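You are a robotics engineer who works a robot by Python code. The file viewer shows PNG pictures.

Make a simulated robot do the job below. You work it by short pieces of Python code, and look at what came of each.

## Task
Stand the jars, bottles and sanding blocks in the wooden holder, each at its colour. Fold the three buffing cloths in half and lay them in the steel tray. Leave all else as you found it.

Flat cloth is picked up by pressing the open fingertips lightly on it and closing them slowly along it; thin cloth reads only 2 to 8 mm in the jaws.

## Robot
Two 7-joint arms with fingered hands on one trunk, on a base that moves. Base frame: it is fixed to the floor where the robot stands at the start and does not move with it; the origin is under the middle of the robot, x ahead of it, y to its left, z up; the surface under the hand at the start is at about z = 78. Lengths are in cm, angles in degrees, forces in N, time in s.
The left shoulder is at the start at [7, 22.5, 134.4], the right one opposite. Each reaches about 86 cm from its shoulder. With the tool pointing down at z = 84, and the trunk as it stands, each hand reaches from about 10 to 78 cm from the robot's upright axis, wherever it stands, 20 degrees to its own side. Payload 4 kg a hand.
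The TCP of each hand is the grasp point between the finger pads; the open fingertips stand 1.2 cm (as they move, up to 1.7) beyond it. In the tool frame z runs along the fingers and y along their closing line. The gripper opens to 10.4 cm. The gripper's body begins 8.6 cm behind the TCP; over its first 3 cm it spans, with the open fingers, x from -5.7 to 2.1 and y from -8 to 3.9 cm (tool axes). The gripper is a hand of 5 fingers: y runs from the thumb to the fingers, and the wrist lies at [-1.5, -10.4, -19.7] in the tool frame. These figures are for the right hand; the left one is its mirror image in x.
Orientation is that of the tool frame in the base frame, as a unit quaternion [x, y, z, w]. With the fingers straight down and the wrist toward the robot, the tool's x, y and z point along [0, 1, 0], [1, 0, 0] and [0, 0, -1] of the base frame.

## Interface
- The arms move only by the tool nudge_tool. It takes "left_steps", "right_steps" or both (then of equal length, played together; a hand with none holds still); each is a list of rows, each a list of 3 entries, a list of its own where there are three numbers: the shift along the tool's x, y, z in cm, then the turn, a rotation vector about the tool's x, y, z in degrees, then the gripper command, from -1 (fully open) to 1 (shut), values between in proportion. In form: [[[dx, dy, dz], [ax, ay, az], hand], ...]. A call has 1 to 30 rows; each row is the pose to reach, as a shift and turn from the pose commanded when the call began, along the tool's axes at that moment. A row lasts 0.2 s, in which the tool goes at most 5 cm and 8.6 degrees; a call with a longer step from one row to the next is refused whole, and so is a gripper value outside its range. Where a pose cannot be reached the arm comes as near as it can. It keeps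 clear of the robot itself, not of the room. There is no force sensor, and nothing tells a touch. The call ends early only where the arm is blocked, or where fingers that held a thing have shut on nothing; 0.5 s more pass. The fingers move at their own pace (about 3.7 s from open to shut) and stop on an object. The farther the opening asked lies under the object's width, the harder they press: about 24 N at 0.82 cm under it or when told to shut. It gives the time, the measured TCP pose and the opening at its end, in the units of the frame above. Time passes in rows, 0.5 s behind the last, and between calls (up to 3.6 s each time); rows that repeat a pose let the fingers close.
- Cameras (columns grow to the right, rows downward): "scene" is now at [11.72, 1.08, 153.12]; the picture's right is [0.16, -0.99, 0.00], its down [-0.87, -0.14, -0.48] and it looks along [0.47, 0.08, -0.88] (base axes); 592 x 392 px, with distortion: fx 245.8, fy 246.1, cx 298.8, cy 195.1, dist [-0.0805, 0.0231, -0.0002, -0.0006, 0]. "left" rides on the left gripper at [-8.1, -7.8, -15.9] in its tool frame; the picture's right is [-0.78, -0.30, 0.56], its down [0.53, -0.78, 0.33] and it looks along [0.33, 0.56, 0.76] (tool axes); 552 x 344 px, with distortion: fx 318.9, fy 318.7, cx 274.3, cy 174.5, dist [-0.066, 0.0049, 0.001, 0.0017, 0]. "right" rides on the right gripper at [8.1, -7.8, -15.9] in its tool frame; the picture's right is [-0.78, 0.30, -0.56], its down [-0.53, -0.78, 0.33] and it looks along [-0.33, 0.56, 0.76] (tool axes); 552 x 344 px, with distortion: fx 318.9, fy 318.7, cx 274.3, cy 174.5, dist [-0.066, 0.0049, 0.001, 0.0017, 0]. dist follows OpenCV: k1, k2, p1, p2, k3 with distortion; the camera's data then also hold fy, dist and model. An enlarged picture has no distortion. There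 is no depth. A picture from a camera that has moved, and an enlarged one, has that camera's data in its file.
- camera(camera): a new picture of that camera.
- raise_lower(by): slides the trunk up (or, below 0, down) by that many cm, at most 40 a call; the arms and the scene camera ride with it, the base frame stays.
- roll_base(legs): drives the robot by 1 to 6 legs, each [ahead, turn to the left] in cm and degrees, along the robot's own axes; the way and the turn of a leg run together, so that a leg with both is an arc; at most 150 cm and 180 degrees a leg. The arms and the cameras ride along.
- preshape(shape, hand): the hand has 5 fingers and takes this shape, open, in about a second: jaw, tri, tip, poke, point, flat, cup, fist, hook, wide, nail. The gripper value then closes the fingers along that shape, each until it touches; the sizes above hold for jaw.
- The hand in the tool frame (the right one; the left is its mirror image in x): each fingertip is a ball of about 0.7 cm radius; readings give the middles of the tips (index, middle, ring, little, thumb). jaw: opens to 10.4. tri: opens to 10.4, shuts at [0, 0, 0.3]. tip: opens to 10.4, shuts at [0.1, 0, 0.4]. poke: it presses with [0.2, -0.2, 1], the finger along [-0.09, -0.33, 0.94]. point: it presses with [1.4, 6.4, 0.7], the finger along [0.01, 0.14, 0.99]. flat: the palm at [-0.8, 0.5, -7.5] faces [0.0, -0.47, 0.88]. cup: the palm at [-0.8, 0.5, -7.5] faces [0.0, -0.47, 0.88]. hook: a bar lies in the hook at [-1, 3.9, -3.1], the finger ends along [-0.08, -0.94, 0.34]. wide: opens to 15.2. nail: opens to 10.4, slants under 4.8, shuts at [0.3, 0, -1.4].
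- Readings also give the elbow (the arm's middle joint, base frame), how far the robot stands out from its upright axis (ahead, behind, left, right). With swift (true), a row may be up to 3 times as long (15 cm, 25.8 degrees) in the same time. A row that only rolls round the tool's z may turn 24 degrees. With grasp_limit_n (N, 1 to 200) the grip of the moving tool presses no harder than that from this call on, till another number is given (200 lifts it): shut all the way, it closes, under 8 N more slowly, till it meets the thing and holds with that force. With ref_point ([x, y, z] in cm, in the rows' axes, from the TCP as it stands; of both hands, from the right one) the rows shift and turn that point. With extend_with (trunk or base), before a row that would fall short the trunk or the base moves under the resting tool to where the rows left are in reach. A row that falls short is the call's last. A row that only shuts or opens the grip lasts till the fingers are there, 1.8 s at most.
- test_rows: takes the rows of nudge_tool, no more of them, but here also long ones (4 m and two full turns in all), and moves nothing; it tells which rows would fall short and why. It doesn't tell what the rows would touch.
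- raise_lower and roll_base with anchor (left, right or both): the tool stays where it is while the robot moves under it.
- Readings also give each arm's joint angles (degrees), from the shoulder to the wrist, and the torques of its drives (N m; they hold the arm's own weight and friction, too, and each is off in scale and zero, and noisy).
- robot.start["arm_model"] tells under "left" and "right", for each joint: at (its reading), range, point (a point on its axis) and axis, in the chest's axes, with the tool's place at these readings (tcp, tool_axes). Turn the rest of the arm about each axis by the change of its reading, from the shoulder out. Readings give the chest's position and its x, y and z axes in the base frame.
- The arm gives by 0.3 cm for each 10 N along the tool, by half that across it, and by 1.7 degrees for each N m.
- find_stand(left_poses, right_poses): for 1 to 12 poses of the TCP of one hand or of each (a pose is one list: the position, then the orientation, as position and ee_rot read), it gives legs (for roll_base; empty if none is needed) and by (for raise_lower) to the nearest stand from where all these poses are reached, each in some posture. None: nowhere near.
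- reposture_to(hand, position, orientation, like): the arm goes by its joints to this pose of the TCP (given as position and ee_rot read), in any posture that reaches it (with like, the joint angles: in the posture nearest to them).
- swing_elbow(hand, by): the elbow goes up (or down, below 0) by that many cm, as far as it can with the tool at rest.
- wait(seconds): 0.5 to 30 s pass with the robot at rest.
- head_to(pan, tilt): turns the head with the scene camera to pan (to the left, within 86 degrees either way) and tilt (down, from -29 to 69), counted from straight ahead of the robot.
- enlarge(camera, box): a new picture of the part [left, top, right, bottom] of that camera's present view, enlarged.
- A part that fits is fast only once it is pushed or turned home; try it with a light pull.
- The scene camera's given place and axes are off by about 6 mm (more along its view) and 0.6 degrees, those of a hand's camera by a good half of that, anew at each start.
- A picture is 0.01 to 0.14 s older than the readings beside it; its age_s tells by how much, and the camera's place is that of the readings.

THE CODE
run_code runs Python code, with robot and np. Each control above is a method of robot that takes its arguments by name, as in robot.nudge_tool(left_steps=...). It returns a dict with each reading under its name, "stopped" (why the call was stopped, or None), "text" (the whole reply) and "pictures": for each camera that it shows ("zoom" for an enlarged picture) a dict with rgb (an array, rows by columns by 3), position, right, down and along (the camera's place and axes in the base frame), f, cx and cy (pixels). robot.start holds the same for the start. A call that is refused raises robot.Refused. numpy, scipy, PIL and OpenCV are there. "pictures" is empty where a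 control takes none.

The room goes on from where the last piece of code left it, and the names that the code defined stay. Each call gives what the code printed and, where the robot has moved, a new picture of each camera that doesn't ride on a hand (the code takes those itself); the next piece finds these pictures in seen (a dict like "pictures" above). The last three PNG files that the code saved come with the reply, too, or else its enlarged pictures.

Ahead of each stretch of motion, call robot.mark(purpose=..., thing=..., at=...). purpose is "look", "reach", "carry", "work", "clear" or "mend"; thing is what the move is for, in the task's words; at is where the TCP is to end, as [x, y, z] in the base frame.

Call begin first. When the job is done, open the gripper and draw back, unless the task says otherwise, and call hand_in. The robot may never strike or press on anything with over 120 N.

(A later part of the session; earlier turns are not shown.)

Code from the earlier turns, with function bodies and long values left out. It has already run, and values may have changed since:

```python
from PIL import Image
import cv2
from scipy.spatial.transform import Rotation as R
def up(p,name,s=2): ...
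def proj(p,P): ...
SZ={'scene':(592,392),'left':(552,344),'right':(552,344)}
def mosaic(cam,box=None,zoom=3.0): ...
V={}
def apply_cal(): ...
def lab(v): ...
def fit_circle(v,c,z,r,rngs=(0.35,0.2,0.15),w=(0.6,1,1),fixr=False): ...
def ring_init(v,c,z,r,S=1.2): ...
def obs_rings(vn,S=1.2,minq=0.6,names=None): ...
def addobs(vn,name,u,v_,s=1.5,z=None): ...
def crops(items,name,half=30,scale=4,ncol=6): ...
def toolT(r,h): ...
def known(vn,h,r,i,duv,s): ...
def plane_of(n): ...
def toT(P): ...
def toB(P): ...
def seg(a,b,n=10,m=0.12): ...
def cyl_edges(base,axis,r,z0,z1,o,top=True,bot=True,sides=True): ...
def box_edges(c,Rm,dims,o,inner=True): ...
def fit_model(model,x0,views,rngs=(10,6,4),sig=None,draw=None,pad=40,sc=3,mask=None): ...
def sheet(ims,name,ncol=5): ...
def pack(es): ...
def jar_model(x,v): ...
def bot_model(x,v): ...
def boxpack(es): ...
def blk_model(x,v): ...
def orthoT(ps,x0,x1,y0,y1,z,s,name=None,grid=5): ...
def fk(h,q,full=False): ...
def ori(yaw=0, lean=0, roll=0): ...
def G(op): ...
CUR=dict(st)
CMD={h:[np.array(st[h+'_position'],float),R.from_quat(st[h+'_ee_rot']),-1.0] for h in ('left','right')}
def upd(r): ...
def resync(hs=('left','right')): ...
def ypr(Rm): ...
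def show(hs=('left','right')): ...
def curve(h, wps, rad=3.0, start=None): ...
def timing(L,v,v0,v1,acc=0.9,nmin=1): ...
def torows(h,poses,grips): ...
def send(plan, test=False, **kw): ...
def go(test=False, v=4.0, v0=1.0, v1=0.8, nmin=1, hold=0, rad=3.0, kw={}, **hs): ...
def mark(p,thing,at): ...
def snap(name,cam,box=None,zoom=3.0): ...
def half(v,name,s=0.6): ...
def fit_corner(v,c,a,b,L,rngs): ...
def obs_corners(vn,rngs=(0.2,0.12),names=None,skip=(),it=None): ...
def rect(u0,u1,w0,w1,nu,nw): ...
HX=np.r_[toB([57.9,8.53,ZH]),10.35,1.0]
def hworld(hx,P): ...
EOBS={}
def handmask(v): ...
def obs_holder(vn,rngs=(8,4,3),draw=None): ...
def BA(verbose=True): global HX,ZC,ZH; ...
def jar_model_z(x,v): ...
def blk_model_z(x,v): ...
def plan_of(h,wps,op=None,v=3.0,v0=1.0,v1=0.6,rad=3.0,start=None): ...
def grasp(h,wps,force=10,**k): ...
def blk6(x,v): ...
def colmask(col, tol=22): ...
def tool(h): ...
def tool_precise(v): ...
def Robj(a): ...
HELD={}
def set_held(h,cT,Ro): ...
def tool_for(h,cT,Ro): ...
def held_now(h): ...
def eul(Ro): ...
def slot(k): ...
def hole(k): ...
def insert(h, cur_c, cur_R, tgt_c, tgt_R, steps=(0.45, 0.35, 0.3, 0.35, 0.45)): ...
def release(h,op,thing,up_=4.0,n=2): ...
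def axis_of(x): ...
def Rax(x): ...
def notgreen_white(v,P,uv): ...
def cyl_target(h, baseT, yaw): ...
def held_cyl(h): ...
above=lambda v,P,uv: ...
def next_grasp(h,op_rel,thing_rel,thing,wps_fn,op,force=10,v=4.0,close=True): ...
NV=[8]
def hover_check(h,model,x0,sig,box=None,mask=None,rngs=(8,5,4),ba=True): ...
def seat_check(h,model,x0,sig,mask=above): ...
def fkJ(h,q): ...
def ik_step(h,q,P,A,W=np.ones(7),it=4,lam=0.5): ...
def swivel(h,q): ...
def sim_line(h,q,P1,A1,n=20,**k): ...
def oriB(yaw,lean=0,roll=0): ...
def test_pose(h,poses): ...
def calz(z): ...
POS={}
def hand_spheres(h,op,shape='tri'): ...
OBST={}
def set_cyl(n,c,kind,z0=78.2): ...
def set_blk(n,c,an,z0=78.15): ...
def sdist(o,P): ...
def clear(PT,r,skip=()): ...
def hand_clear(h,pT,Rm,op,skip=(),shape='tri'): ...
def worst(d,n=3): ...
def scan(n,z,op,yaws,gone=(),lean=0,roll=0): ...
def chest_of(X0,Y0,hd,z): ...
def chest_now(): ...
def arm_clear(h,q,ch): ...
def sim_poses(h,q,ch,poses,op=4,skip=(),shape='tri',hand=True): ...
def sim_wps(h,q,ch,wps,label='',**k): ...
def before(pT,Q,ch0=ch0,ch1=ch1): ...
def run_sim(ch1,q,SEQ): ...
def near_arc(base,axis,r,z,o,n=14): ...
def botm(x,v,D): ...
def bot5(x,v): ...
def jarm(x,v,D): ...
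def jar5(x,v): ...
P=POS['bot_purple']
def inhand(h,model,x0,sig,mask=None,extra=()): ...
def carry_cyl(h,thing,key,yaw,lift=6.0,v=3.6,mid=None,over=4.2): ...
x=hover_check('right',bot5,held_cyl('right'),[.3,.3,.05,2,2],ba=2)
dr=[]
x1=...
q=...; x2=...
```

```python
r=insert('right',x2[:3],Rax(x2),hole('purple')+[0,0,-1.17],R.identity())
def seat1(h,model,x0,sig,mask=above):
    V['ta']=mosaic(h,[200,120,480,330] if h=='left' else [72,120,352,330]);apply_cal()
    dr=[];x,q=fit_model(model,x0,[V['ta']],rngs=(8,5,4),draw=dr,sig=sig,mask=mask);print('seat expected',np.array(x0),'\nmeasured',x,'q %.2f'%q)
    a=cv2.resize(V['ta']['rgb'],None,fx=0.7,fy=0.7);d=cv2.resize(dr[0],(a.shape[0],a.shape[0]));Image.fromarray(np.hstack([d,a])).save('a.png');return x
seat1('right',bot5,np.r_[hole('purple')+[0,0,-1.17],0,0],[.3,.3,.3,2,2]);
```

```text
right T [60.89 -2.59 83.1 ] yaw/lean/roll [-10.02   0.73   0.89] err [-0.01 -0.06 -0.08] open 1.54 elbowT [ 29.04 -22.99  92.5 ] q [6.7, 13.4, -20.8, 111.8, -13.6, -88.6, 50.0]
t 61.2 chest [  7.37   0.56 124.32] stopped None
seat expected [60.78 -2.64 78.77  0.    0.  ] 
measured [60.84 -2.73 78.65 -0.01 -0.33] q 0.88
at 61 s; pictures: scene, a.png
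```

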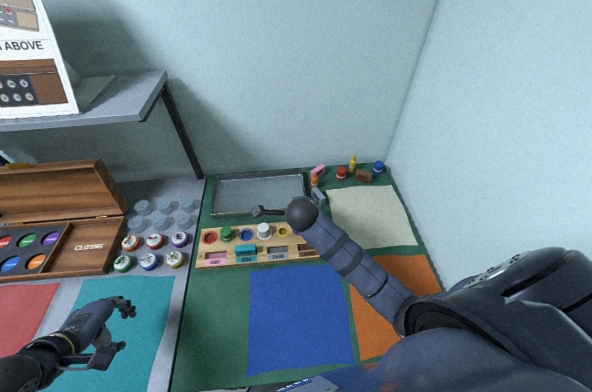

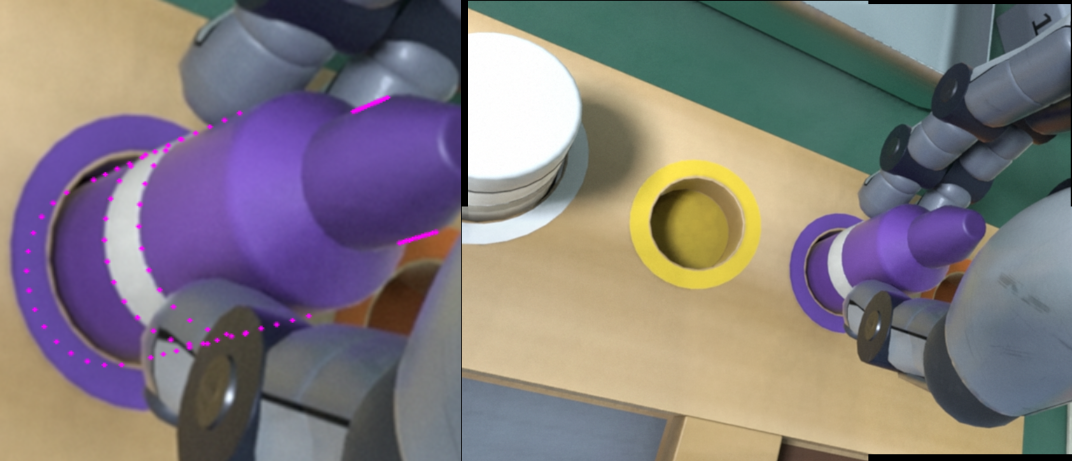

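```python
def go_next(h,op_rel,thing_rel,n,thing,z,Q,op,force=9,rise=91.0,hov=89.5,close=True,dry=False,prev=None,v=4.0,off=(0,0)):
    P=np.r_[POS[n][:2]+np.array(off),z];fn=lambda c:[(np.r_[c[:2],rise],None,2.2),(np.r_[P[:2],hov],Q,2.5),(P,Q)]
    sim_wps(h,np.array(CUR[h+'_joint angles']),chest_now(),fn(toT(CMD[h][0])),'get '+n,op=op,skip=(n,))
    go(test=True,**{h:fn(toT(CMD[h][0]))})
    if not dry: next_grasp(h,op_rel,thing_rel,thing,fn,op,force,v,close)
set_cyl('bot_purple',hole('purple'),'bot',78.7)
for n in ('blk_grey','blk_pink','blk_brown'): set_blk(n,POS[n],POS[n][3],78.05)
go_next('right',3.6,'purple bottle','blk_grey','grey sanding block',81.2,ori(POS['blk_grey'][3]-90),3.5)
x=inhand('right',blk6,POS['blk_grey'],[.3,.3,.02,3,2,2])
```

```text
get blk_grey   elbow [ 39. -15.  97.] sw 8 reach 54.2 err 0.0 q [ 30.   4.  -7.  72. -30. -99.  83.] | arm:table 7.8 arm:bot_purple 8.1 | bot_purple 0.5 tray 0.8
18 rows: ['every row is in reach']
right T [ 73.2  -10.77  81.15] yaw/lean/roll [-64.71   0.15  -0.29] err [-0.07  0.03 -0.05] open 1.57 elbowT [ 39.43 -14.52  96.8 ] q [30.1, 4.5, -7.0, 71.7, -30.0, -98.8, 82.5]
t 68.6 chest [  7.37   0.57 124.32] stopped None
[[0.75, 1.56, 0.43], [-0.92, 1.36, 0.38], [-2.53, -0.7, -6.03], [-3.66, -0.85, -6.6], [0.05, -1.53, 0.21]]
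r22 holder not seen
before [ 73.26 -10.8   80.    25.17  -0.    -0.01] 
now    [ 73.29 -10.78  79.99  20.54  -0.55   0.11] q 0.65
at 69 s; pictures: scene, a.png, b.png
```

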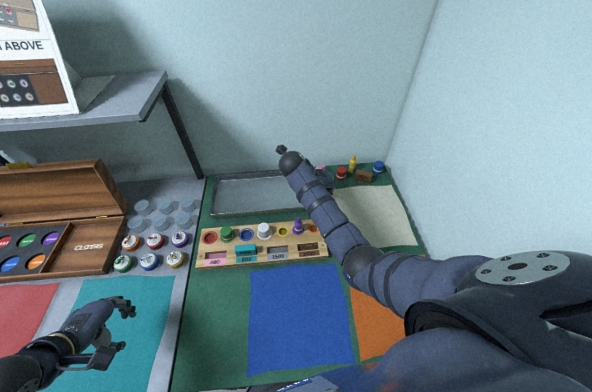

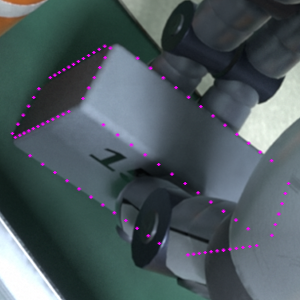

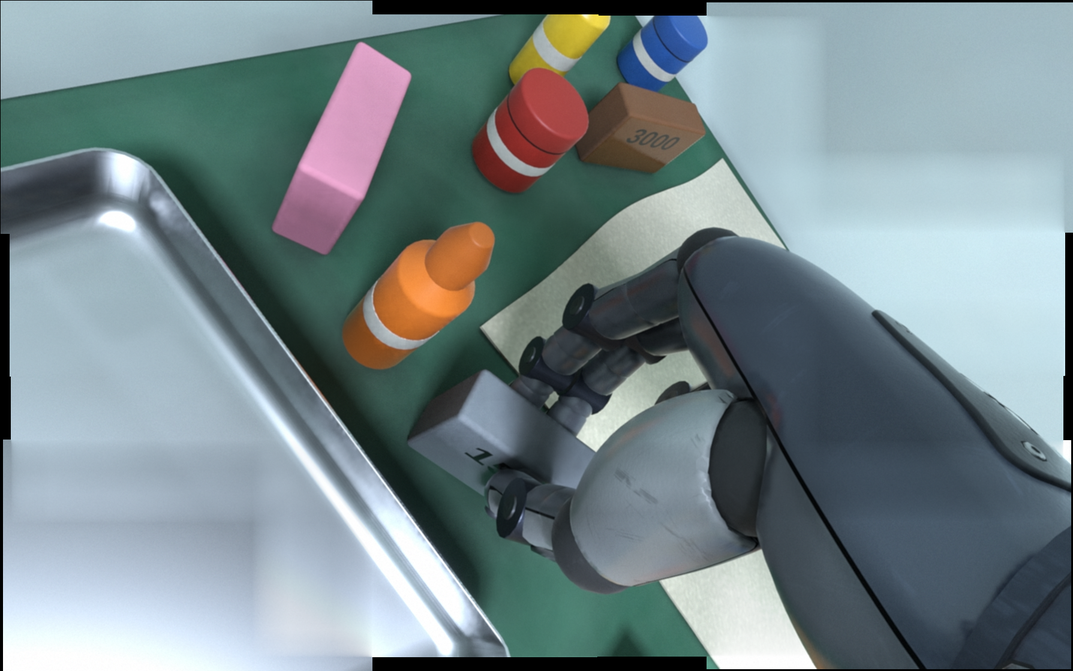

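```python
def carry_blk(h,thing,key,zl=91.5,zo=None,v=3.8,mid=None,dry=False):
    p,Rm=tool_for(h,slot(key)+[0,0,2.0+0.7],Robj([90+HX[3]-10.35,0,0]));c=toT(CMD[h][0]);w=[(np.r_[c[:2],zl],None,3.5)]+(mid or [])+[(np.r_[p[:2],zo or zl-0.5],Rm,2.5),(p,Rm)]
    print(p,ypr(Rm));sim_wps(h,np.array(CUR[h+'_joint angles']),chest_now(),w,'carry',op=CUR[h+'_opening'],skip=['blk_'+key])
    at,L=curve(h,w);o,Rr=HELD[h];cs=np.array([[a,b,-2] for a in(-3,-1.5,0,1.5,3) for b in(-1,1)]);D={}
    for u in np.linspace(0.08,0.93,60):
        pp,Q=at(u);d=clear(toT(pp+Q.apply(o)+(Q*Rr).apply(cs)),0,skip=['blk_'+key]);D={k:min(D.get(k,99),v_) for k,v_ in d.items()}
    print('block clearance',worst(D));go(test=True,**{h:w})
    if not dry: mark('carry',thing,p-[0,0,1.9]);r=go(**{h:w},v=v,v0=0.7,v1=0.6);show([h])
set_held('right',x[:3],Robj([x[3],0,0]))
carry_blk('right','grey sanding block','grey')
c,Ro=held_now('right');x=hover_check('right',blk6,np.r_[c,eul(Ro)],[.3,.3,.05,3,3,3],ba=2);print(slot('grey'),CUR['right_fingertips'])
```

```text
in hand [0.08 0.05 1.16]
[54.73  3.97 83.79] [ 4.81  0.15 -0.29]
carry          elbow [ 28. -22.  92.] sw 16 reach 54.2 err 0.0 q [  6.  12. -32. 117. -14. -90.  45.] | arm:table 7.5 arm:bot_purple 8.1 | tray 1.2 jar_white 2.5
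block clearance bot_purple 1.2 bot_orange 1.5 tray 2.8
21 rows: ['every row is in reach']
right T [54.69  3.97 83.69] yaw/lean/roll [ 4.86 -0.13 -0.39] err [-0.03 -0.01 -0.1 ] open 1.54 elbowT [ 28.78 -22.74  92.4 ] q [6.8, 13.3, -32.8, 116.8, -12.8, -90.6, 46.9]
t 73.4 chest [  7.38   0.56 124.3 ] stopped None
r23 holder pts 155 rms 0.54 shift px 0.8
s23 holder pts 158 rms 0.25 shift px 0.7
holder T [57.76  8.56 79.94] yaw 10.40 scale 0.9997 +- [0.04 0.03 0.08 0.06] ZC 78.20
scene [ 0.05 -0.82 -0.44  0.35 -0.47 -0.16] +- [0.06 0.07 0.06 0.11 0.09 0.09]
left [-0.33 -0.01  0.42 -0.33  0.19 -0.34] +- [0.05 0.04 0.05 0.05 0.04 0.07]
right [-0.29 -0.09  0.01  0.09 -0.08  0.44] +- [0.09 0.09 0.07 0.06 0.05 0.08]
r23 edge 155 rms 0.53 [ 0.01 -0.02 -0.02 -0.   -0.    0.  ]
s23 edge 158 rms 0.28 [-0.02 -0.   -0.01 -0.01  0.01  0.05]
expected [54.73  4.05 82.53 90.11  0.13  0.27] 
measured [54.73  3.91 82.55 92.71 -0.72  0.29] q 0.79
[54.77  4.06 79.94] [[0.75, 1.56, 0.43], [-0.92, 1.36, 0.38], [-2.51, -0.39, -6.6], [-3.76, -0.49, -7.12], [-0.09, -1.7, 0.33]]
at 73 s; pictures: scene, a.png, b.png
```

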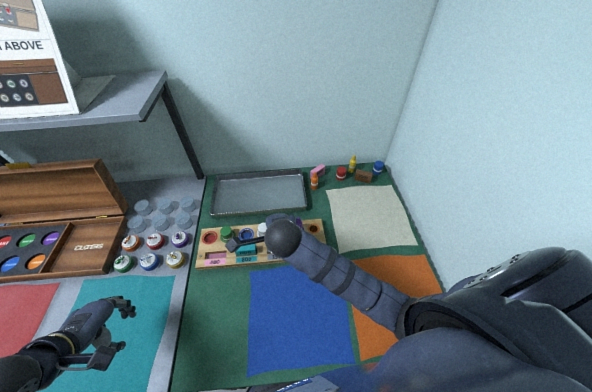

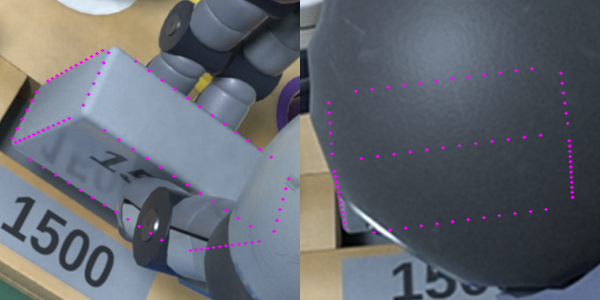

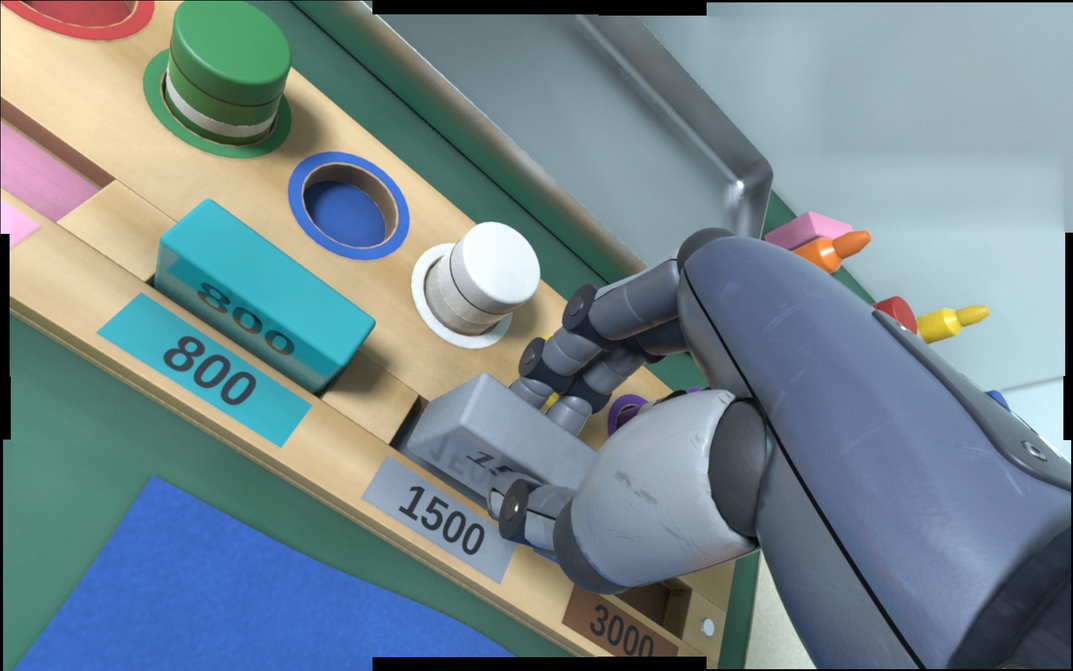

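```python
def occl(h):
    p,Rm=tool(h);S=hand_spheres(h,CUR[h+'_opening']+0.3);S=np.vstack([S]+[(S[:-1]*(1-t)+S[1:]*t)[np.linalg.norm(S[1:,:3]-S[:-1,:3],axis=1)<3.2] for t in (.5,)]);C=p+Rm.apply(S[:,:3]);r=S[:,3]+0.1
    _,_,pts,_=fkJ(h,np.array(CUR[h+'_joint angles']));ch=chest_now();W=ch[1].apply(pts)+ch[0];t=np.linspace(0,1,12)[:,None];C=np.vstack([C,W[3]+(W[5]-W[3])*t]);r=np.r_[r,np.full(12,5.3)]
    def m(v,P,uv):
        o=v['position'];d=P-o;L=np.linalg.norm(d,axis=1);d/=L[:,None];s=d@(C-o).T;perp=np.sqrt(np.maximum(((C-o)**2).sum(1)[None]-s**2,0))
        return ~((perp<r[None])&(s>4)&(s<L[:,None]-0.4)).any(1)
    return m
def side_view(name,cam,cT,half_=55,zoom=5):
    p=robot.camera(camera=cam)['pictures'][cam];u,v_=proj(p,toB(cT));W,H=SZ[cam]
    if not(15<u<W-15 and 10<v_<H-10): print('not in view of',cam,u,v_);return None
    snap(name,cam,[max(0,u-half_*1.8),max(0,v_-half_*1.2),min(W,u+half_*1.8),min(H,v_+half_*1.2)],zoom);obs_holder(name);return V[name]
lv=side_view('l23','left',x[:3]);BA(['l23'])
dr=[];m=occl('right')
x1,q=fit_model(blk6,x,[V['r23']],rngs=(6,4,3),draw=dr,sig=[.3,.3,.03,3,3,3],mask=m);print(x1,q)
x2,q=fit_model(blk6,x,[V['r23'],lv],rngs=(6,4,3),draw=dr,sig=[.3,.3,.1,3,3,3],mask=m);print(x2,q)
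sheet(dr,'a.png',3);half(lv,'b.png',0.8)
```

```text
not in view of left 594.8058489912654 -168.88927722135827
holder T [57.76  8.56 79.94] yaw 10.40 scale 0.9997 +- [0.04 0.03 0.08 0.06] ZC 78.20
scene [ 0.05 -0.82 -0.44  0.35 -0.47 -0.16] +- [0.06 0.07 0.06 0.11 0.09 0.09]
left [-0.33 -0.01  0.42 -0.33  0.19 -0.34] +- [0.05 0.04 0.05 0.05 0.04 0.07]
right [-0.29 -0.09  0.01  0.09 -0.08  0.44] +- [0.09 0.09 0.07 0.06 0.05 0.08]
[54.79  3.86 82.42 93.03 -0.77  0.5 ] 0.8955223880597015
Traceback (most recent call last):
  File "code48", line 16, in <module>
    x2,q=fit_model(blk6,x,[V['r23'],lv],rngs=(6,4,3),draw=dr,sig=[.3,.3,.1,3,3,3],mask=m);print(x2,q)
         ~~~~~~~~~^^^^^^^^^^^^^^^^^^^^^^^^^^^^^^^^^^^^^^^^^^^^^^^^^^^^^^^^^^^^^^^^^^^^^^^
  File "code12", line 34, in fit_model
    P,T,use=model(x,v);uv=proj(v,P);t=proj(v,P+0.01*T)-uv;t/=np.linalg.norm(t,axis=1)[:,None]+1e-9;n=np.c_[-t[:,1],t[:,0]]
            ~~~~~^^^^^
  File "code20", line 5, in blk6
    return boxpack(box_edges(toB(x[:3]),Rm,BD,v['position']))
                                              ~^^^^^^^^^^^^
TypeError: 'NoneType' object is not subscriptable
at 73 s; pictures: none, as the robot has not moved
```

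```python
r=insert('right',np.array([54.75,3.90,82.51]),Robj([92.85,0,0]),slot('grey')+[0,0,0.76],Robj([90.05,0,0]))
m=occl('right');seat1('right',blk6,np.r_[slot('grey')+[0,0,0.76],90,0,0],[.3,.3,.3,3,2,2],mask=lambda v,P,uv:m(v,P,uv)&above(v,P,uv));print(CUR['right_fingertips'])
```

```text
right T [54.76  4.15 81.88] yaw/lean/roll [ 1.83 -0.12 -0.39] err [ 0.01  0.02 -0.1 ] open 1.54 elbowT [ 28.07 -22.2   92.09] q [5.8, 12.1, -33.1, 113.7, -15.7, -88.8, 49.9]
t 75.0 chest [  7.37   0.57 124.3 ] stopped None
seat expected [54.77  4.06 80.7  90.    0.    0.  ] 
measured [54.63  4.13 80.88 90.79 -1.38  2.79] q 0.76
[[0.75, 1.56, 0.43], [-0.92, 1.36, 0.38], [-2.51, -0.39, -6.6], [-3.76, -0.49, -7.12], [-0.09, -1.7, 0.33]]
at 75 s; pictures: scene, a.png
```

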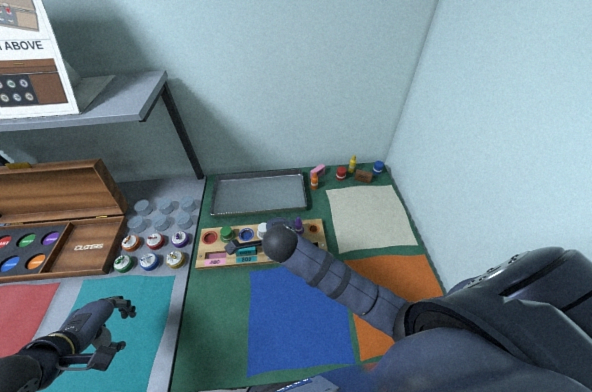

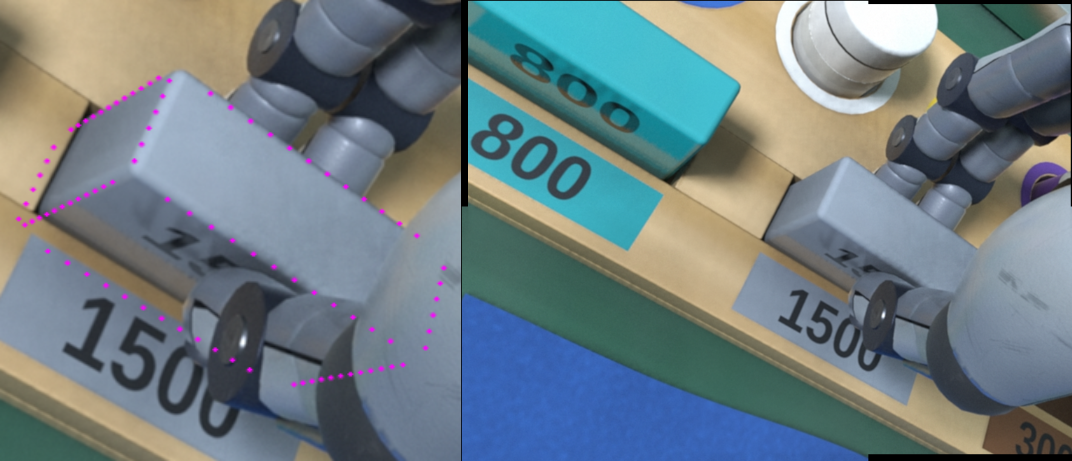

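```python
set_blk('blk_grey',slot('grey'),90,78.7)
go_next('right',3.1,'grey sanding block','blk_pink','pink sanding block',81.25,ori(POS['blk_pink'][3]-90),3.6,hov=90.5)
x=inhand('right',blk6,POS['blk_pink'],[.3,.3,.02,3,2,2],mask=occl('right'))
```

```text
get blk_pink   elbow [ 47. -24. 104.] sw 29 reach 60.8 err 0.0 q [ 44.  25. -12.  44.  46. -55. -33.] | arm:table 7.5 arm:rwall 8.6 | blk_grey 0.7 holder 0.8
20 rows: ['every row is in reach']
right T [ 85.08 -12.44  81.18] yaw/lean/roll [36.11 -0.    0.  ] err [-0.   -0.03 -0.07] open 1.49 elbowT [ 46.89 -24.32 104.1 ] q [43.9, 26.1, -14.1, 44.5, 47.3, -54.7, -32.4]
t 82.8 chest [  7.39   0.56 124.28] stopped None
[[0.82, 1.42, 0.42], [-0.93, 1.37, 0.36], [-2.51, -0.65, -6.06], [-3.61, -0.63, -6.64], [0.06, -1.56, 0.32]]
r24 holder not seen
before [ 85.08 -12.41  80.   126.14   0.    -0.  ] 
now    [ 85.11 -12.49  80.   125.07   0.49  -0.02] q 0.75
at 83 s; pictures: scene, a.png, b.png
```

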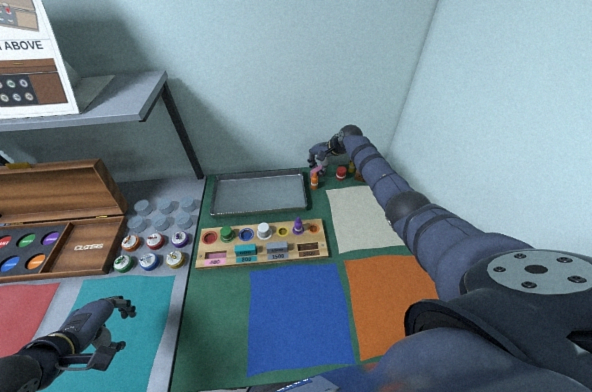

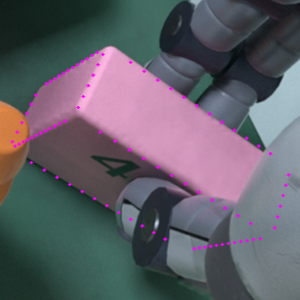

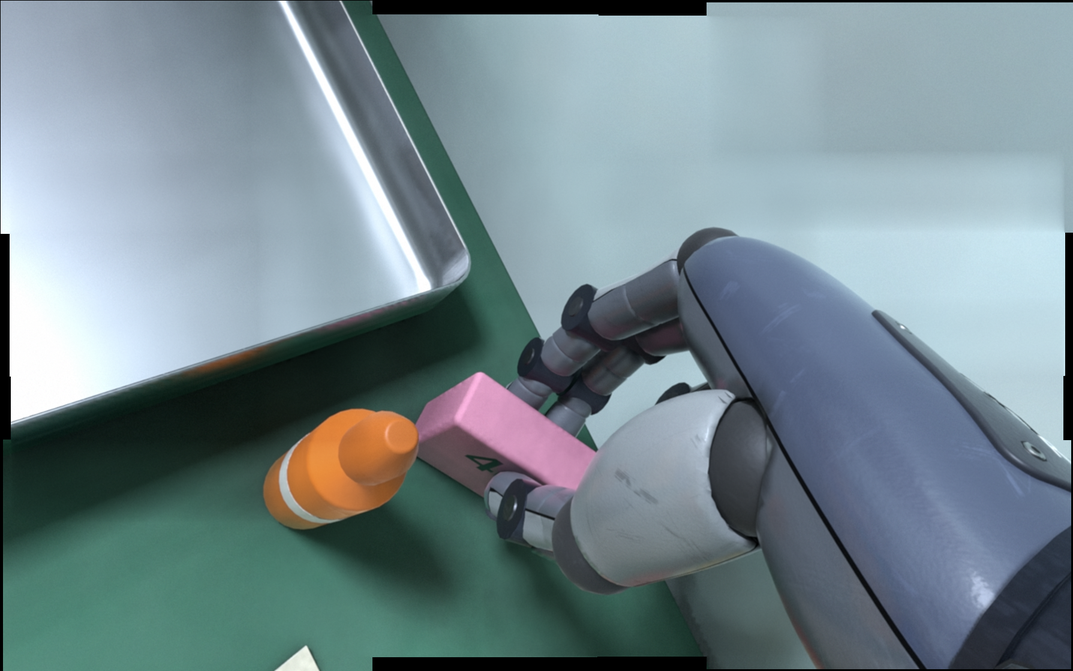

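```python
set_held('right',x[:3],Robj([x[3],0,0]))
carry_blk('right','pink sanding block','pink',zl=92.5,zo=89.5,v=4.2)
def hover1(h,model,x0,sig,scene=True):
    NV[0]+=1;a=h[0]+str(NV[0]);snap(a,h);obs_holder(a);vs=[V[a]]
    if scene:
        sv=side_view('s%d'%NV[0],'scene',x0[:3],45,5.9)
        if sv is not None: vs.append(sv)
    BA(False);m=occl(h);dr=[]
    x1,q=fit_model(model,x0,vs[:1],rngs=(10,6,3),draw=dr,sig=sig,mask=m);print('expected',np.array(x0),'\nhand    ',x1,'q %.2f'%q);x2=x1
    if len(vs)>1: x2,q=fit_model(model,x1,vs,rngs=(5,3),draw=dr,sig=np.array(sig)*np.r_[1,1,5,np.ones(len(sig)-3)],mask=m);print('both    ',x2,'q %.2f'%q)
    sheet(dr,'a.png',len(dr));half(V[a],'b.png',0.5);return x1,x2
c,Ro=held_now('right');x1,x2=hover1('right',blk6,np.r_[c,eul(Ro)],[.3,.3,.01,3,2,2]);print(slot('pink'),CUR['right_fingertips'])
```

```text
in hand [-0.06 -0.01  1.18]
[54.76 22.11 83.81] [ 1.09 -0.    0.  ]
carry          elbow [33. -7. 95.] sw 13 reach 60.8 err 0.0 q [ 25.  -9. -46.  86. -21. -93.  62.] | arm:bwall 9.1 arm:rwall 9.2 | bwall 1.0 jar_green 2.3
block clearance bot_orange 2.2 tray 3.6 jar_green 3.6
22 rows: ['every row is in reach']
right T [54.76 22.14 83.75] yaw/lean/roll [ 1.1  -0.16  0.02] err [-0.    0.03 -0.06] open 1.51 elbowT [39.1  -9.68 97.8 ] q [34.6, -1.1, -59.5, 85.7, -6.7, -95.6, 74.3]
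t 87.8 chest [  7.38   0.58 124.35] stopped None
r25 holder pts 81 rms 0.45 shift px 0.4
s25 holder pts 59 rms 0.23 shift px 0.5
holder T [57.76  8.56 79.94] yaw 10.40 scale 0.9997 +- [0.04 0.03 0.08 0.06] ZC 78.20
expected [54.75 22.08 82.57 90.06 -0.01  0.16] 
hand     [54.76 22.07 82.57 90.34  0.02  0.15] q 0.91
both     [54.81 22.04 82.45 90.63 -0.07  0.34] q 0.96
[54.75 22.05 79.94] [[0.82, 1.36, 0.26], [-0.93, 1.37, 0.36], [-2.5, -0.44, -6.51], [-3.73, -0.49, -7.16], [-0.02, -1.62, 0.35]]
at 88 s; pictures: scene, a.png, b.png
```

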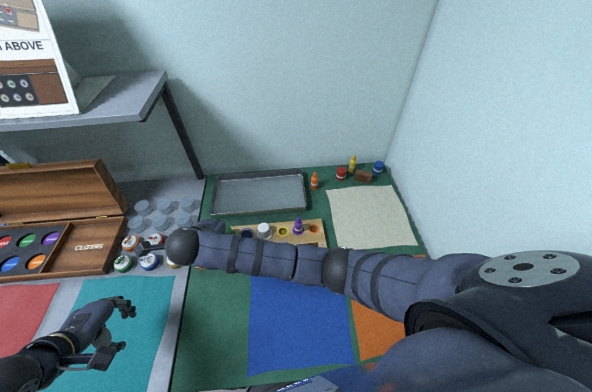

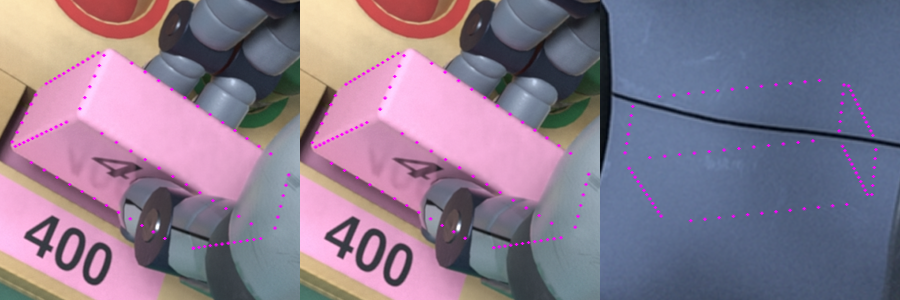

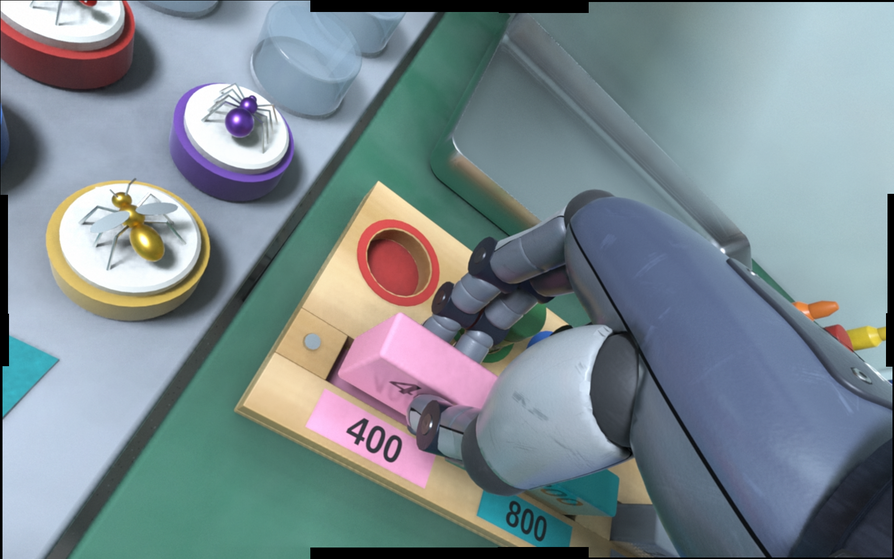

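```python
r=insert('right',x1[:3],Robj([x1[3],0,0]),slot('pink')+[0,0,0.77],Robj([90.05,0,0]))
m=occl('right');seat1('right',blk6,np.r_[slot('pink')+[0,0,0.76],90,0,0],[.3,.3,.3,3,2,2],mask=lambda v,P,uv:m(v,P,uv)&above(v,P,uv));print(CUR['right_fingertips'])
set_blk('blk_pink',slot('pink'),90,78.7)
go_next('right',3.1,'pink sanding block','bot_orange','orange bottle',82.5,ori(0),4.0,rise=89,hov=91,dry=True)
```

```text
right T [54.75 22.12 81.89] yaw/lean/roll [ 0.52 -0.16  0.02] err [-0.    0.03 -0.06] open 1.51 elbowT [38.59 -9.69 97.4 ] q [33.5, -1.3, -59.9, 83.3, -7.7, -93.1, 75.6]
t 89.2 chest [  7.38   0.58 124.35] stopped None
seat expected [54.75 22.05 80.7  90.    0.    0.  ] 
measured [54.62 22.11 80.82 89.86  0.16  1.69] q 0.83
[[0.82, 1.36, 0.26], [-0.93, 1.37, 0.36], [-2.5, -0.44, -6.51], [-3.73, -0.49, -7.16], [-0.02, -1.62, 0.35]]
get bot_orange elbow [ 43. -30. 102.] sw 51 reach 52.7 err 0.0 q [ 34.  35. -33.  77.  21. -64.  43.] | arm:rwall 5.4 arm:table 12.7 | holder 0.8 jar_green 0.9
20 rows: ['every row is in reach']
at 89 s; pictures: scene, a.png
```

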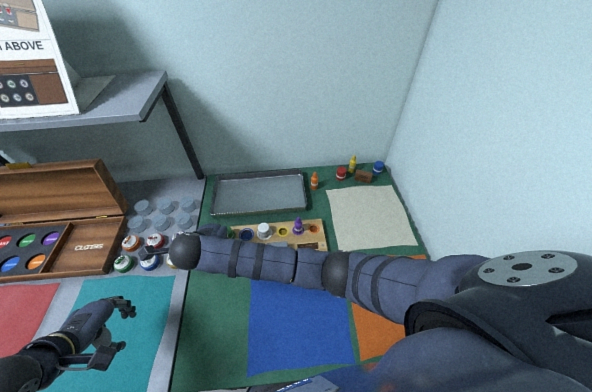

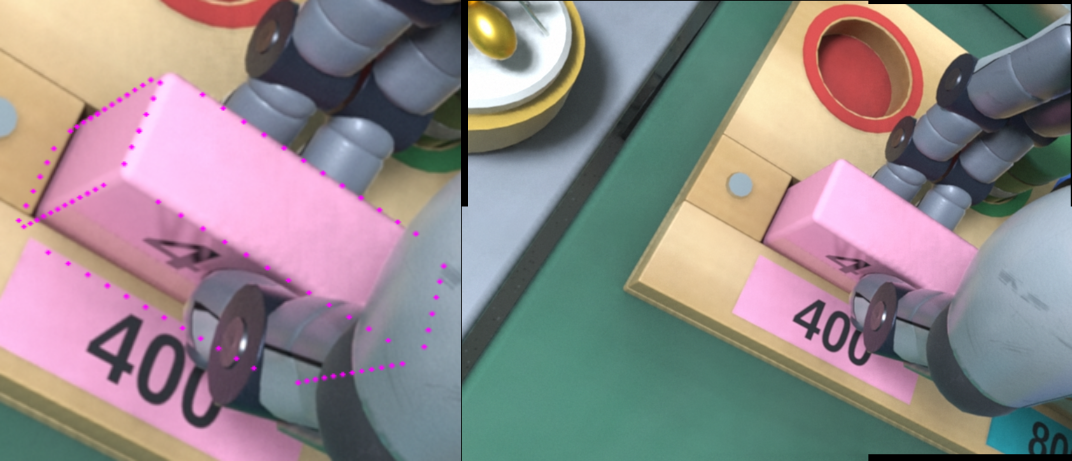

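```python
for n in ('jar_red','jar_blue'): set_cyl(n,POS[n],'jar',78.1)
for n in ('bot_orange','bot_yellow'): set_cyl(n,POS[n],'bot',78.1)
q=np.array(CUR['right_joint angles']);print(swivel('right',q))
SEQ2=[('bot_orange',82.5,-10,0,hole('orange'),-10),('jar_red',81.45,-5,0,hole('red'),25),('blk_brown',81.25,-24.9,0,slot('brown'),0),('bot_yellow',82.5,-40,0,hole('yellow'),35),('jar_blue',81.45,-10,-15,hole('blue'),20)]
run_sim(chest_now(),sim_wps('right',q,chest_now(),[(toT(CMD['right'][0])+[0,0,8],None)]),SEQ2);
```

```text
31.599733734667236
               elbow [40. -8. 99.] sw 32 reach 50.5 err 0.0 q [  38.   -2.  -57.   92.   -5. -105.   71.] | arm:table 12.7 arm:blk_grey 15.1 | holder 0.8 jar_green 0.9
get bot_orange elbow [ 44. -28. 102.] sw 48 reach 52.9 err 0.0 q [ 35.  32. -33.  76.  14. -69.  53.] | arm:rwall 7.1 arm:bot_purple 13.4 | tray 2.7 jar_green 5.8
put bot_orange elbow [ 35. -34.  99.] sw 50 reach 52.9 err 0.0 q [ 14.  38. -37. 115.   4. -88.  71.] | arm:rwall 1.7 arm:bot_purple 13.4 | holder 2.0 tray 2.7
get jar_red    elbow [ 44. -32. 104.] sw 53 reach 56.4 err 0.0 q [ 35.  39. -28.  64.  27. -55.  34.] | arm:rwall -0.1 arm:bot_orange 13.8 | bot_yellow 1.4 holder 2.0
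put jar_red    elbow [ 42. -11. 100.] sw 38 reach 56.4 err 0.0 q [ 40.   2. -57.  75.   6. -73.  51.] | arm:rwall 2.0 arm:blk_grey 13.6 | blk_pink 0.9 holder 0.9
get blk_brown  elbow [ 41. -35. 104.] sw 55 reach 55.4 err 0.0 q [ 29.  44. -23.  68.  20. -62.  52.] | arm:rwall -0.7 arm:blk_grey 13.6 | blk_pink 0.9 holder 0.9
put blk_brown  elbow [ 34. -35.  99.] sw 50 reach 55.4 err 0.0 q [ 10.  40. -43. 122.   1. -86.  71.] | arm:rwall -3.4 arm:table 14.1 | bot_purple 0.6 holder 0.7
get bot_yellow elbow [ 47. -27. 106.] sw 45 reach 60.4 err 0.0 q [ 46.  32. -28.  46.   9. -66.  63.] | arm:rwall -0.2 arm:bwall 9.0 | bwall 0.5 bot_purple 0.6
put bot_yellow elbow [ 39. -32. 100.] sw 52 reach 60.4 err 0.0 q [ 22.  37. -42. 109.  24. -66.  32.] | arm:rwall 1.4 arm:bwall 9.0 | bwall 0.5 jar_white 1.3
get jar_blue   elbow [ 45. -33. 107.] sw 58 reach 60.0 err 0.0 q [ 40.  44. -31.  48.  23. -52.  26.] | arm:rwall -3.2 arm:bwall 11.3 | jar_white 1.3 bot_purple 1.3
put jar_blue   elbow [ 42. -17.  99.] sw 43 reach 60.0 err 0.0 q [ 36.  13. -60.  90.  -1. -88.  51.] | arm:rwall -1.3 arm:bwall 11.3 | blk_teal 0.6 holder 0.7
at 89 s; pictures: none, as the robot has not moved
```

```python
P=np.r_[POS['bot_orange'][:2],82.5];c=toT(CMD['right'][0])
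release('right',3.1,'pink sanding block');mark('reach','orange bottle',P)
p,g=plan_of('right',[(np.r_[c[:2],89.5],None,3),(np.r_[P[:2],90.0],ori(-10))],op=4.0,v=4.2,v0=0.8,v1=0.9);g[0]=g[1]=G(3.1)
send({'right':(p,g)});show(['right']);print(swivel('right',np.array(CUR['right_joint angles'])))
r=robot.swing_elbow(hand='right',by=-5.5);upd(r);show(['right']);print(swivel('right',np.array(CUR['right_joint angles'])),r['text'][:200])
snap('r26','right');dr=[]
x,q=fit_model(bot5,POS['bot_orange'],[V['r26'],V['r11']],draw=dr,sig=[.5,.5,.02,.02,.02]);print(POS['bot_orange'],x,q);sheet(dr,'a.png',2)
```

```text
right T [ 79.29 -10.3   89.96] yaw/lean/roll [-10.03  -0.     0.  ] err [ 0.01 -0.02 -0.04] open 3.89 elbowT [ 44.93 -28.94 103.6 ] q [38.6, 34.5, -31.0, 84.1, 17.6, -80.0, 50.4]
t 94.8 chest [  7.38   0.57 124.29] stopped None
47.086493896033964
right T [ 79.25 -10.29  89.93] yaw/lean/roll [-10.03  -0.16   0.  ] err [-0.03 -0.   -0.07] open 3.89 elbowT [ 42.12 -21.52  98.7 ] q [32.1, 17.8, -7.3, 84.1, 0.5, -83.0, 31.8]
t 96.1 chest [  7.38   0.55 124.31] stopped None
19.83491351521655 clock: 96.1
left_position: [27.01, 43.18, 87.97]
left_ee_rot: [0.611, 0.792, 0.001, 0.001]
left_opening: 4.48
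left_shape: tri
left_fingertips: [[-0.9, 2.97, 0.33], [0.8, 2.97, 0.35], [2.49, -0.66, -5.
[ 79.28 -10.28  78.15  -0.    -0.  ] [ 79.23 -10.26  78.3    0.     0.  ] 0.8108108108108109
at 96 s; pictures: scene, a.png
```

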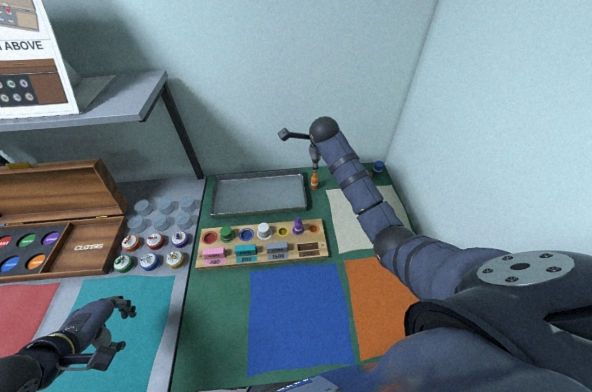

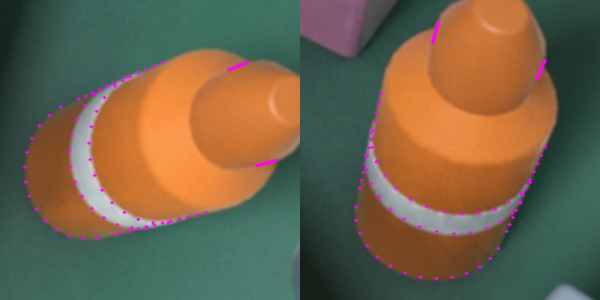

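```python
P=np.array([79.25,-10.27,78.2,0,0]);grasp('right',[(np.r_[P[:2],82.55],ori(-10))],force=9)
x=inhand('right',bot5,P,[.3,.3,.005,3,3],mask=occl('right'))
assert abs(x[3])<4 and abs(x[4])<4 and CUR['right_opening']>1.2
set_held('right',x[:3],Rax(x))
carry_cyl('right','orange bottle','orange',-10,lift=5.5,over=3.0)
x1,x2=hover1('right',bot5,held_cyl('right'),[.3,.3,.01,3,3]);print(hole('orange'))
```

```text
right T [ 79.26 -10.26  82.49] yaw/lean/roll [-10.03  -0.    -0.16] err [ 0.01  0.01 -0.06] open 2.0 elbowT [ 40.23 -21.27  97.3 ] q [28.2, 16.4, -8.1, 76.2, -1.6, -71.6, 34.2]
t 99.5 chest [  7.38   0.56 124.31] stopped None
[[0.88, 1.6, 0.37], [-0.9, 1.68, 0.29], [-2.47, -0.64, -5.95], [-3.67, -0.75, -6.64], [-0.01, -1.5, 0.17]]
r26 holder not seen
before [ 79.25 -10.27  78.2    0.     0.  ] 
now    [ 79.43 -10.45  78.2    1.76   1.  ] q 0.94
in hand [-0.15  0.21  4.29]
carry          elbow [ 27. -25.  92.] sw 18 reach 52.8 err 0.0 q [  2.  15. -12. 119. -11. -88.  43.] | arm:table 7.6 arm:rwall 11.0 | bot_purple 2.5 tray 2.6
right T [60.46 -7.33 85.02] yaw/lean/roll [-10.18   1.46   0.97] err [-0.01 -0.01  0.09] open 1.7 elbowT [ 26.7 -24.7  92.3] q [1.7, 14.3, -12.1, 118.8, -11.4, -88.5, 43.0]
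t 102.6 chest [  7.33   0.57 124.32] stopped None
r27 holder pts 81 rms 0.40 shift px 1.1
s27 holder pts 194 rms 0.21 shift px 0.7
holder T [57.76  8.56 79.94] yaw 10.41 scale 0.9998 +- [0.04 0.03 0.08 0.06] ZC 78.21
expected [60.75 -7.46 80.73  0.12  0.13] 
hand     [60.86 -7.56 80.73  0.88  1.46] q 0.77
both     [60.92 -7.64 80.54  1.28  1.35] q 0.77
[60.78 -7.44 79.94]
at 103 s; pictures: scene, a.png, b.png
```

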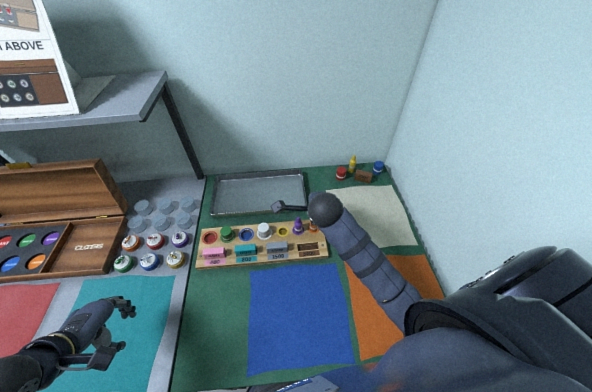

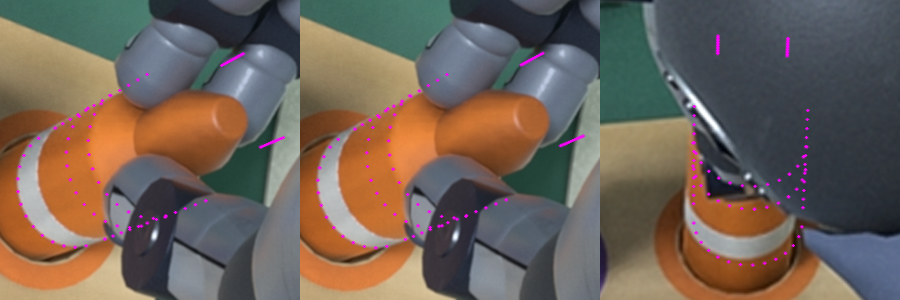

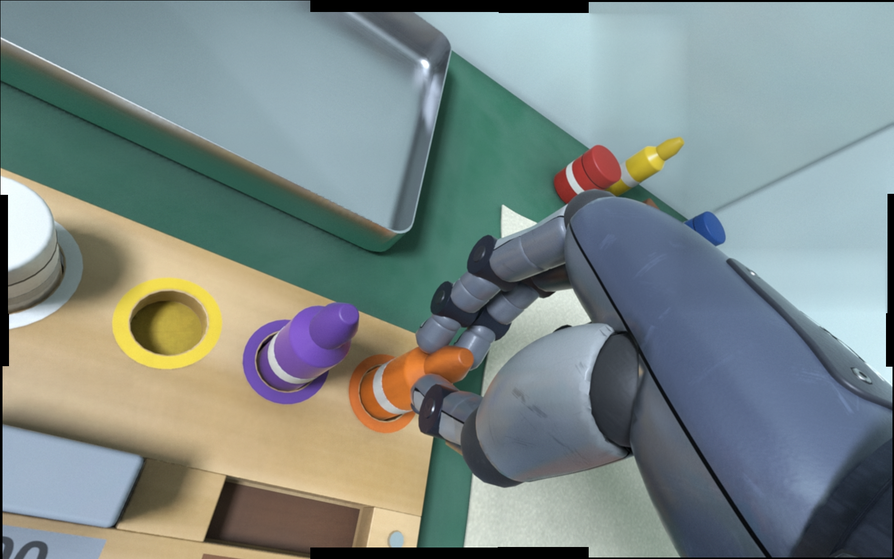

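```python
dr=[];m=occl('right')
best=[]
for z in (78.6,79.0,79.4):
    x,q=fit_model(bot5,np.r_[hole('orange')[:2],z,0,0],[V['r27'],V['s27']],rngs=(12,7,4),draw=dr,sig=[.3,.3,.3,3,3],mask=lambda v,P,uv:m(v,P,uv)&above(v,P,uv));print(x,q)
sheet(dr[2:4],'a.png',2);print(CUR['right_fingertips'],CUR['right_joint torques'])
z=robot.enlarge(camera='right',box=[190,170,310,280])['pictures']['zoom'];up(z,'b.png')
```

```text
[60.78 -7.4  78.72  1.46 -1.53] 0.9384615384615385
[60.77 -7.4  78.72  1.55 -1.58] 0.9538461538461539
[60.98 -7.6  79.11  1.2  -1.65] 0.66
[[0.86, 1.28, 0.3], [-0.83, 1.57, 0.28], [-2.47, -0.52, -6.54], [-3.69, -0.67, -7.1], [0.13, -0.89, 0.13]] [7.1, 1.75, 1.15, 3.64, -0.17, 0.26, -0.04]
at 103 s; pictures: a.png, b.png
```

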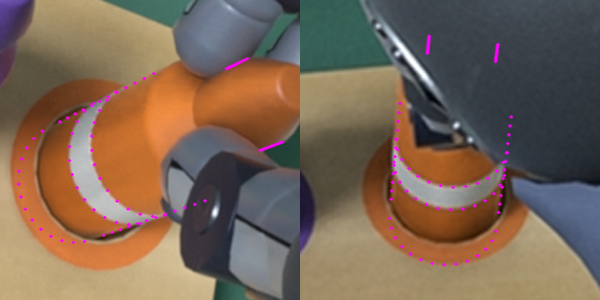

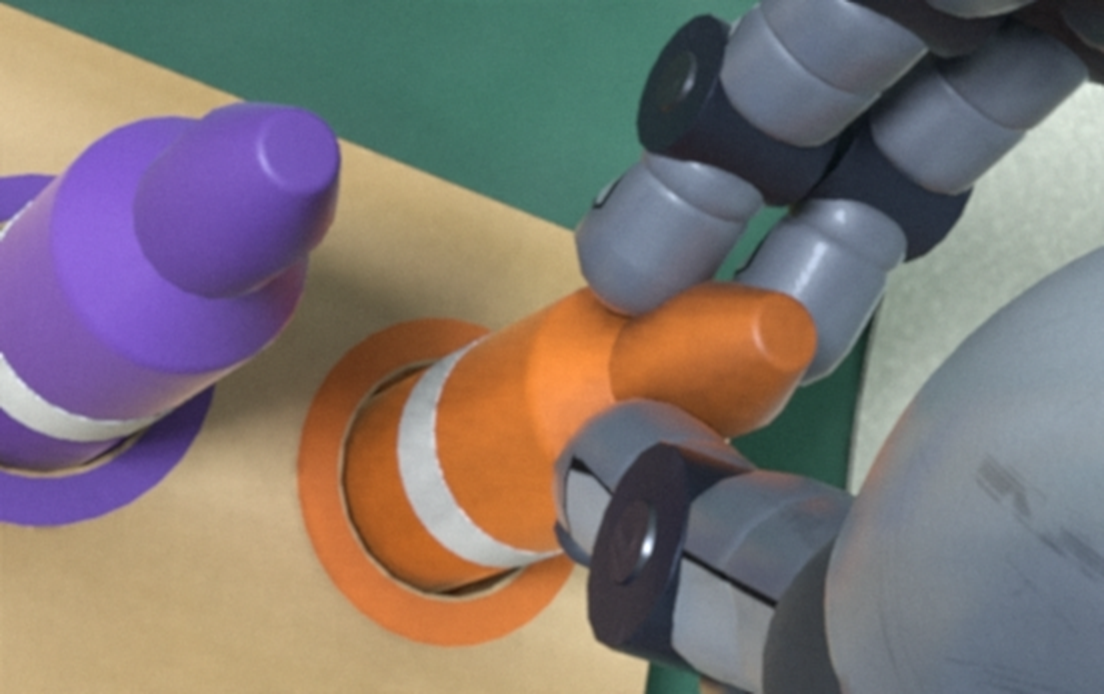

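```python
def next_grasp(h,op_rel,thing_rel,thing,wps_fn,op,force=14,v=4.0,close=True):
    c=toT(CMD[h][0]);release(h,op_rel,thing_rel);wps=wps_fn(c);mark('reach',thing,wps[-1][0])
    p,g=plan_of(h,wps,op=op,v=v,v0=0.8,v1=0.6);g[0]=g[1]=G(op_rel)
    if close: p+=[p[-1]]*3;g+=[g[-1],1.0,1.0]
    r=send({h:(p,g)},grasp_limit_n=force);show([h]);print(CUR[h+'_fingertips']);return r
set_cyl('bot_orange',hole('orange'),'bot',78.7)
dr=[];xb,q=fit_model(blk6,POS['blk_brown'],[V['r22'],V['r11']],draw=dr,sig=[.5,.5,.05,5,.02,.02]);print(POS['blk_brown'],xb,q);POS['blk_brown']=(xb+POS['blk_brown'])/2
go_next('right',3.5,'orange bottle','blk_brown','brown sanding block',81.25,ori(POS['blk_brown'][3]-90),3.6,force=14,hov=89.5)
x=inhand('right',blk6,np.r_[POS['blk_brown'][:2],80.02,POS['blk_brown'][3:]],[.3,.3,.01,3,2,2],mask=occl('right'))
```

```text
[ 81.18 -28.86  80.07  65.1    0.    -0.  ] [ 81.17 -28.89  80.06  64.76   0.    -0.01] 0.8342541436464088
get blk_brown  elbow [ 40. -27.  99.] sw 23 reach 55.4 err 0.0 q [ 26.  26.   6.  68.   2. -66.  32.] | arm:rwall 7.6 arm:table 7.6 | bot_orange 0.7 bot_yellow 1.9
17 rows: ['every row is in reach']
right T [ 81.15 -28.88  81.2 ] yaw/lean/roll [-25.05  -0.09   0.07] err [-0.03 -0.   -0.05] open 1.38 elbowT [ 40.14 -27.36  98.6 ] q [25.9, 26.0, 6.6, 67.7, 1.5, -65.8, 31.9]
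t 110.4 chest [  7.37   0.56 124.3 ] stopped None
[[0.87, 1.42, 0.38], [-0.88, 1.16, 0.4], [-2.45, -0.67, -6.2], [-3.57, -0.78, -6.75], [-0.01, -1.62, 0.32]]
r28 holder not seen
before [ 81.18 -28.88  80.02  64.93   0.    -0.  ] 
now    [ 81.04 -28.88  80.02  61.93   0.96  -0.85] q 0.83
at 110 s; pictures: scene, a.png, b.png
```

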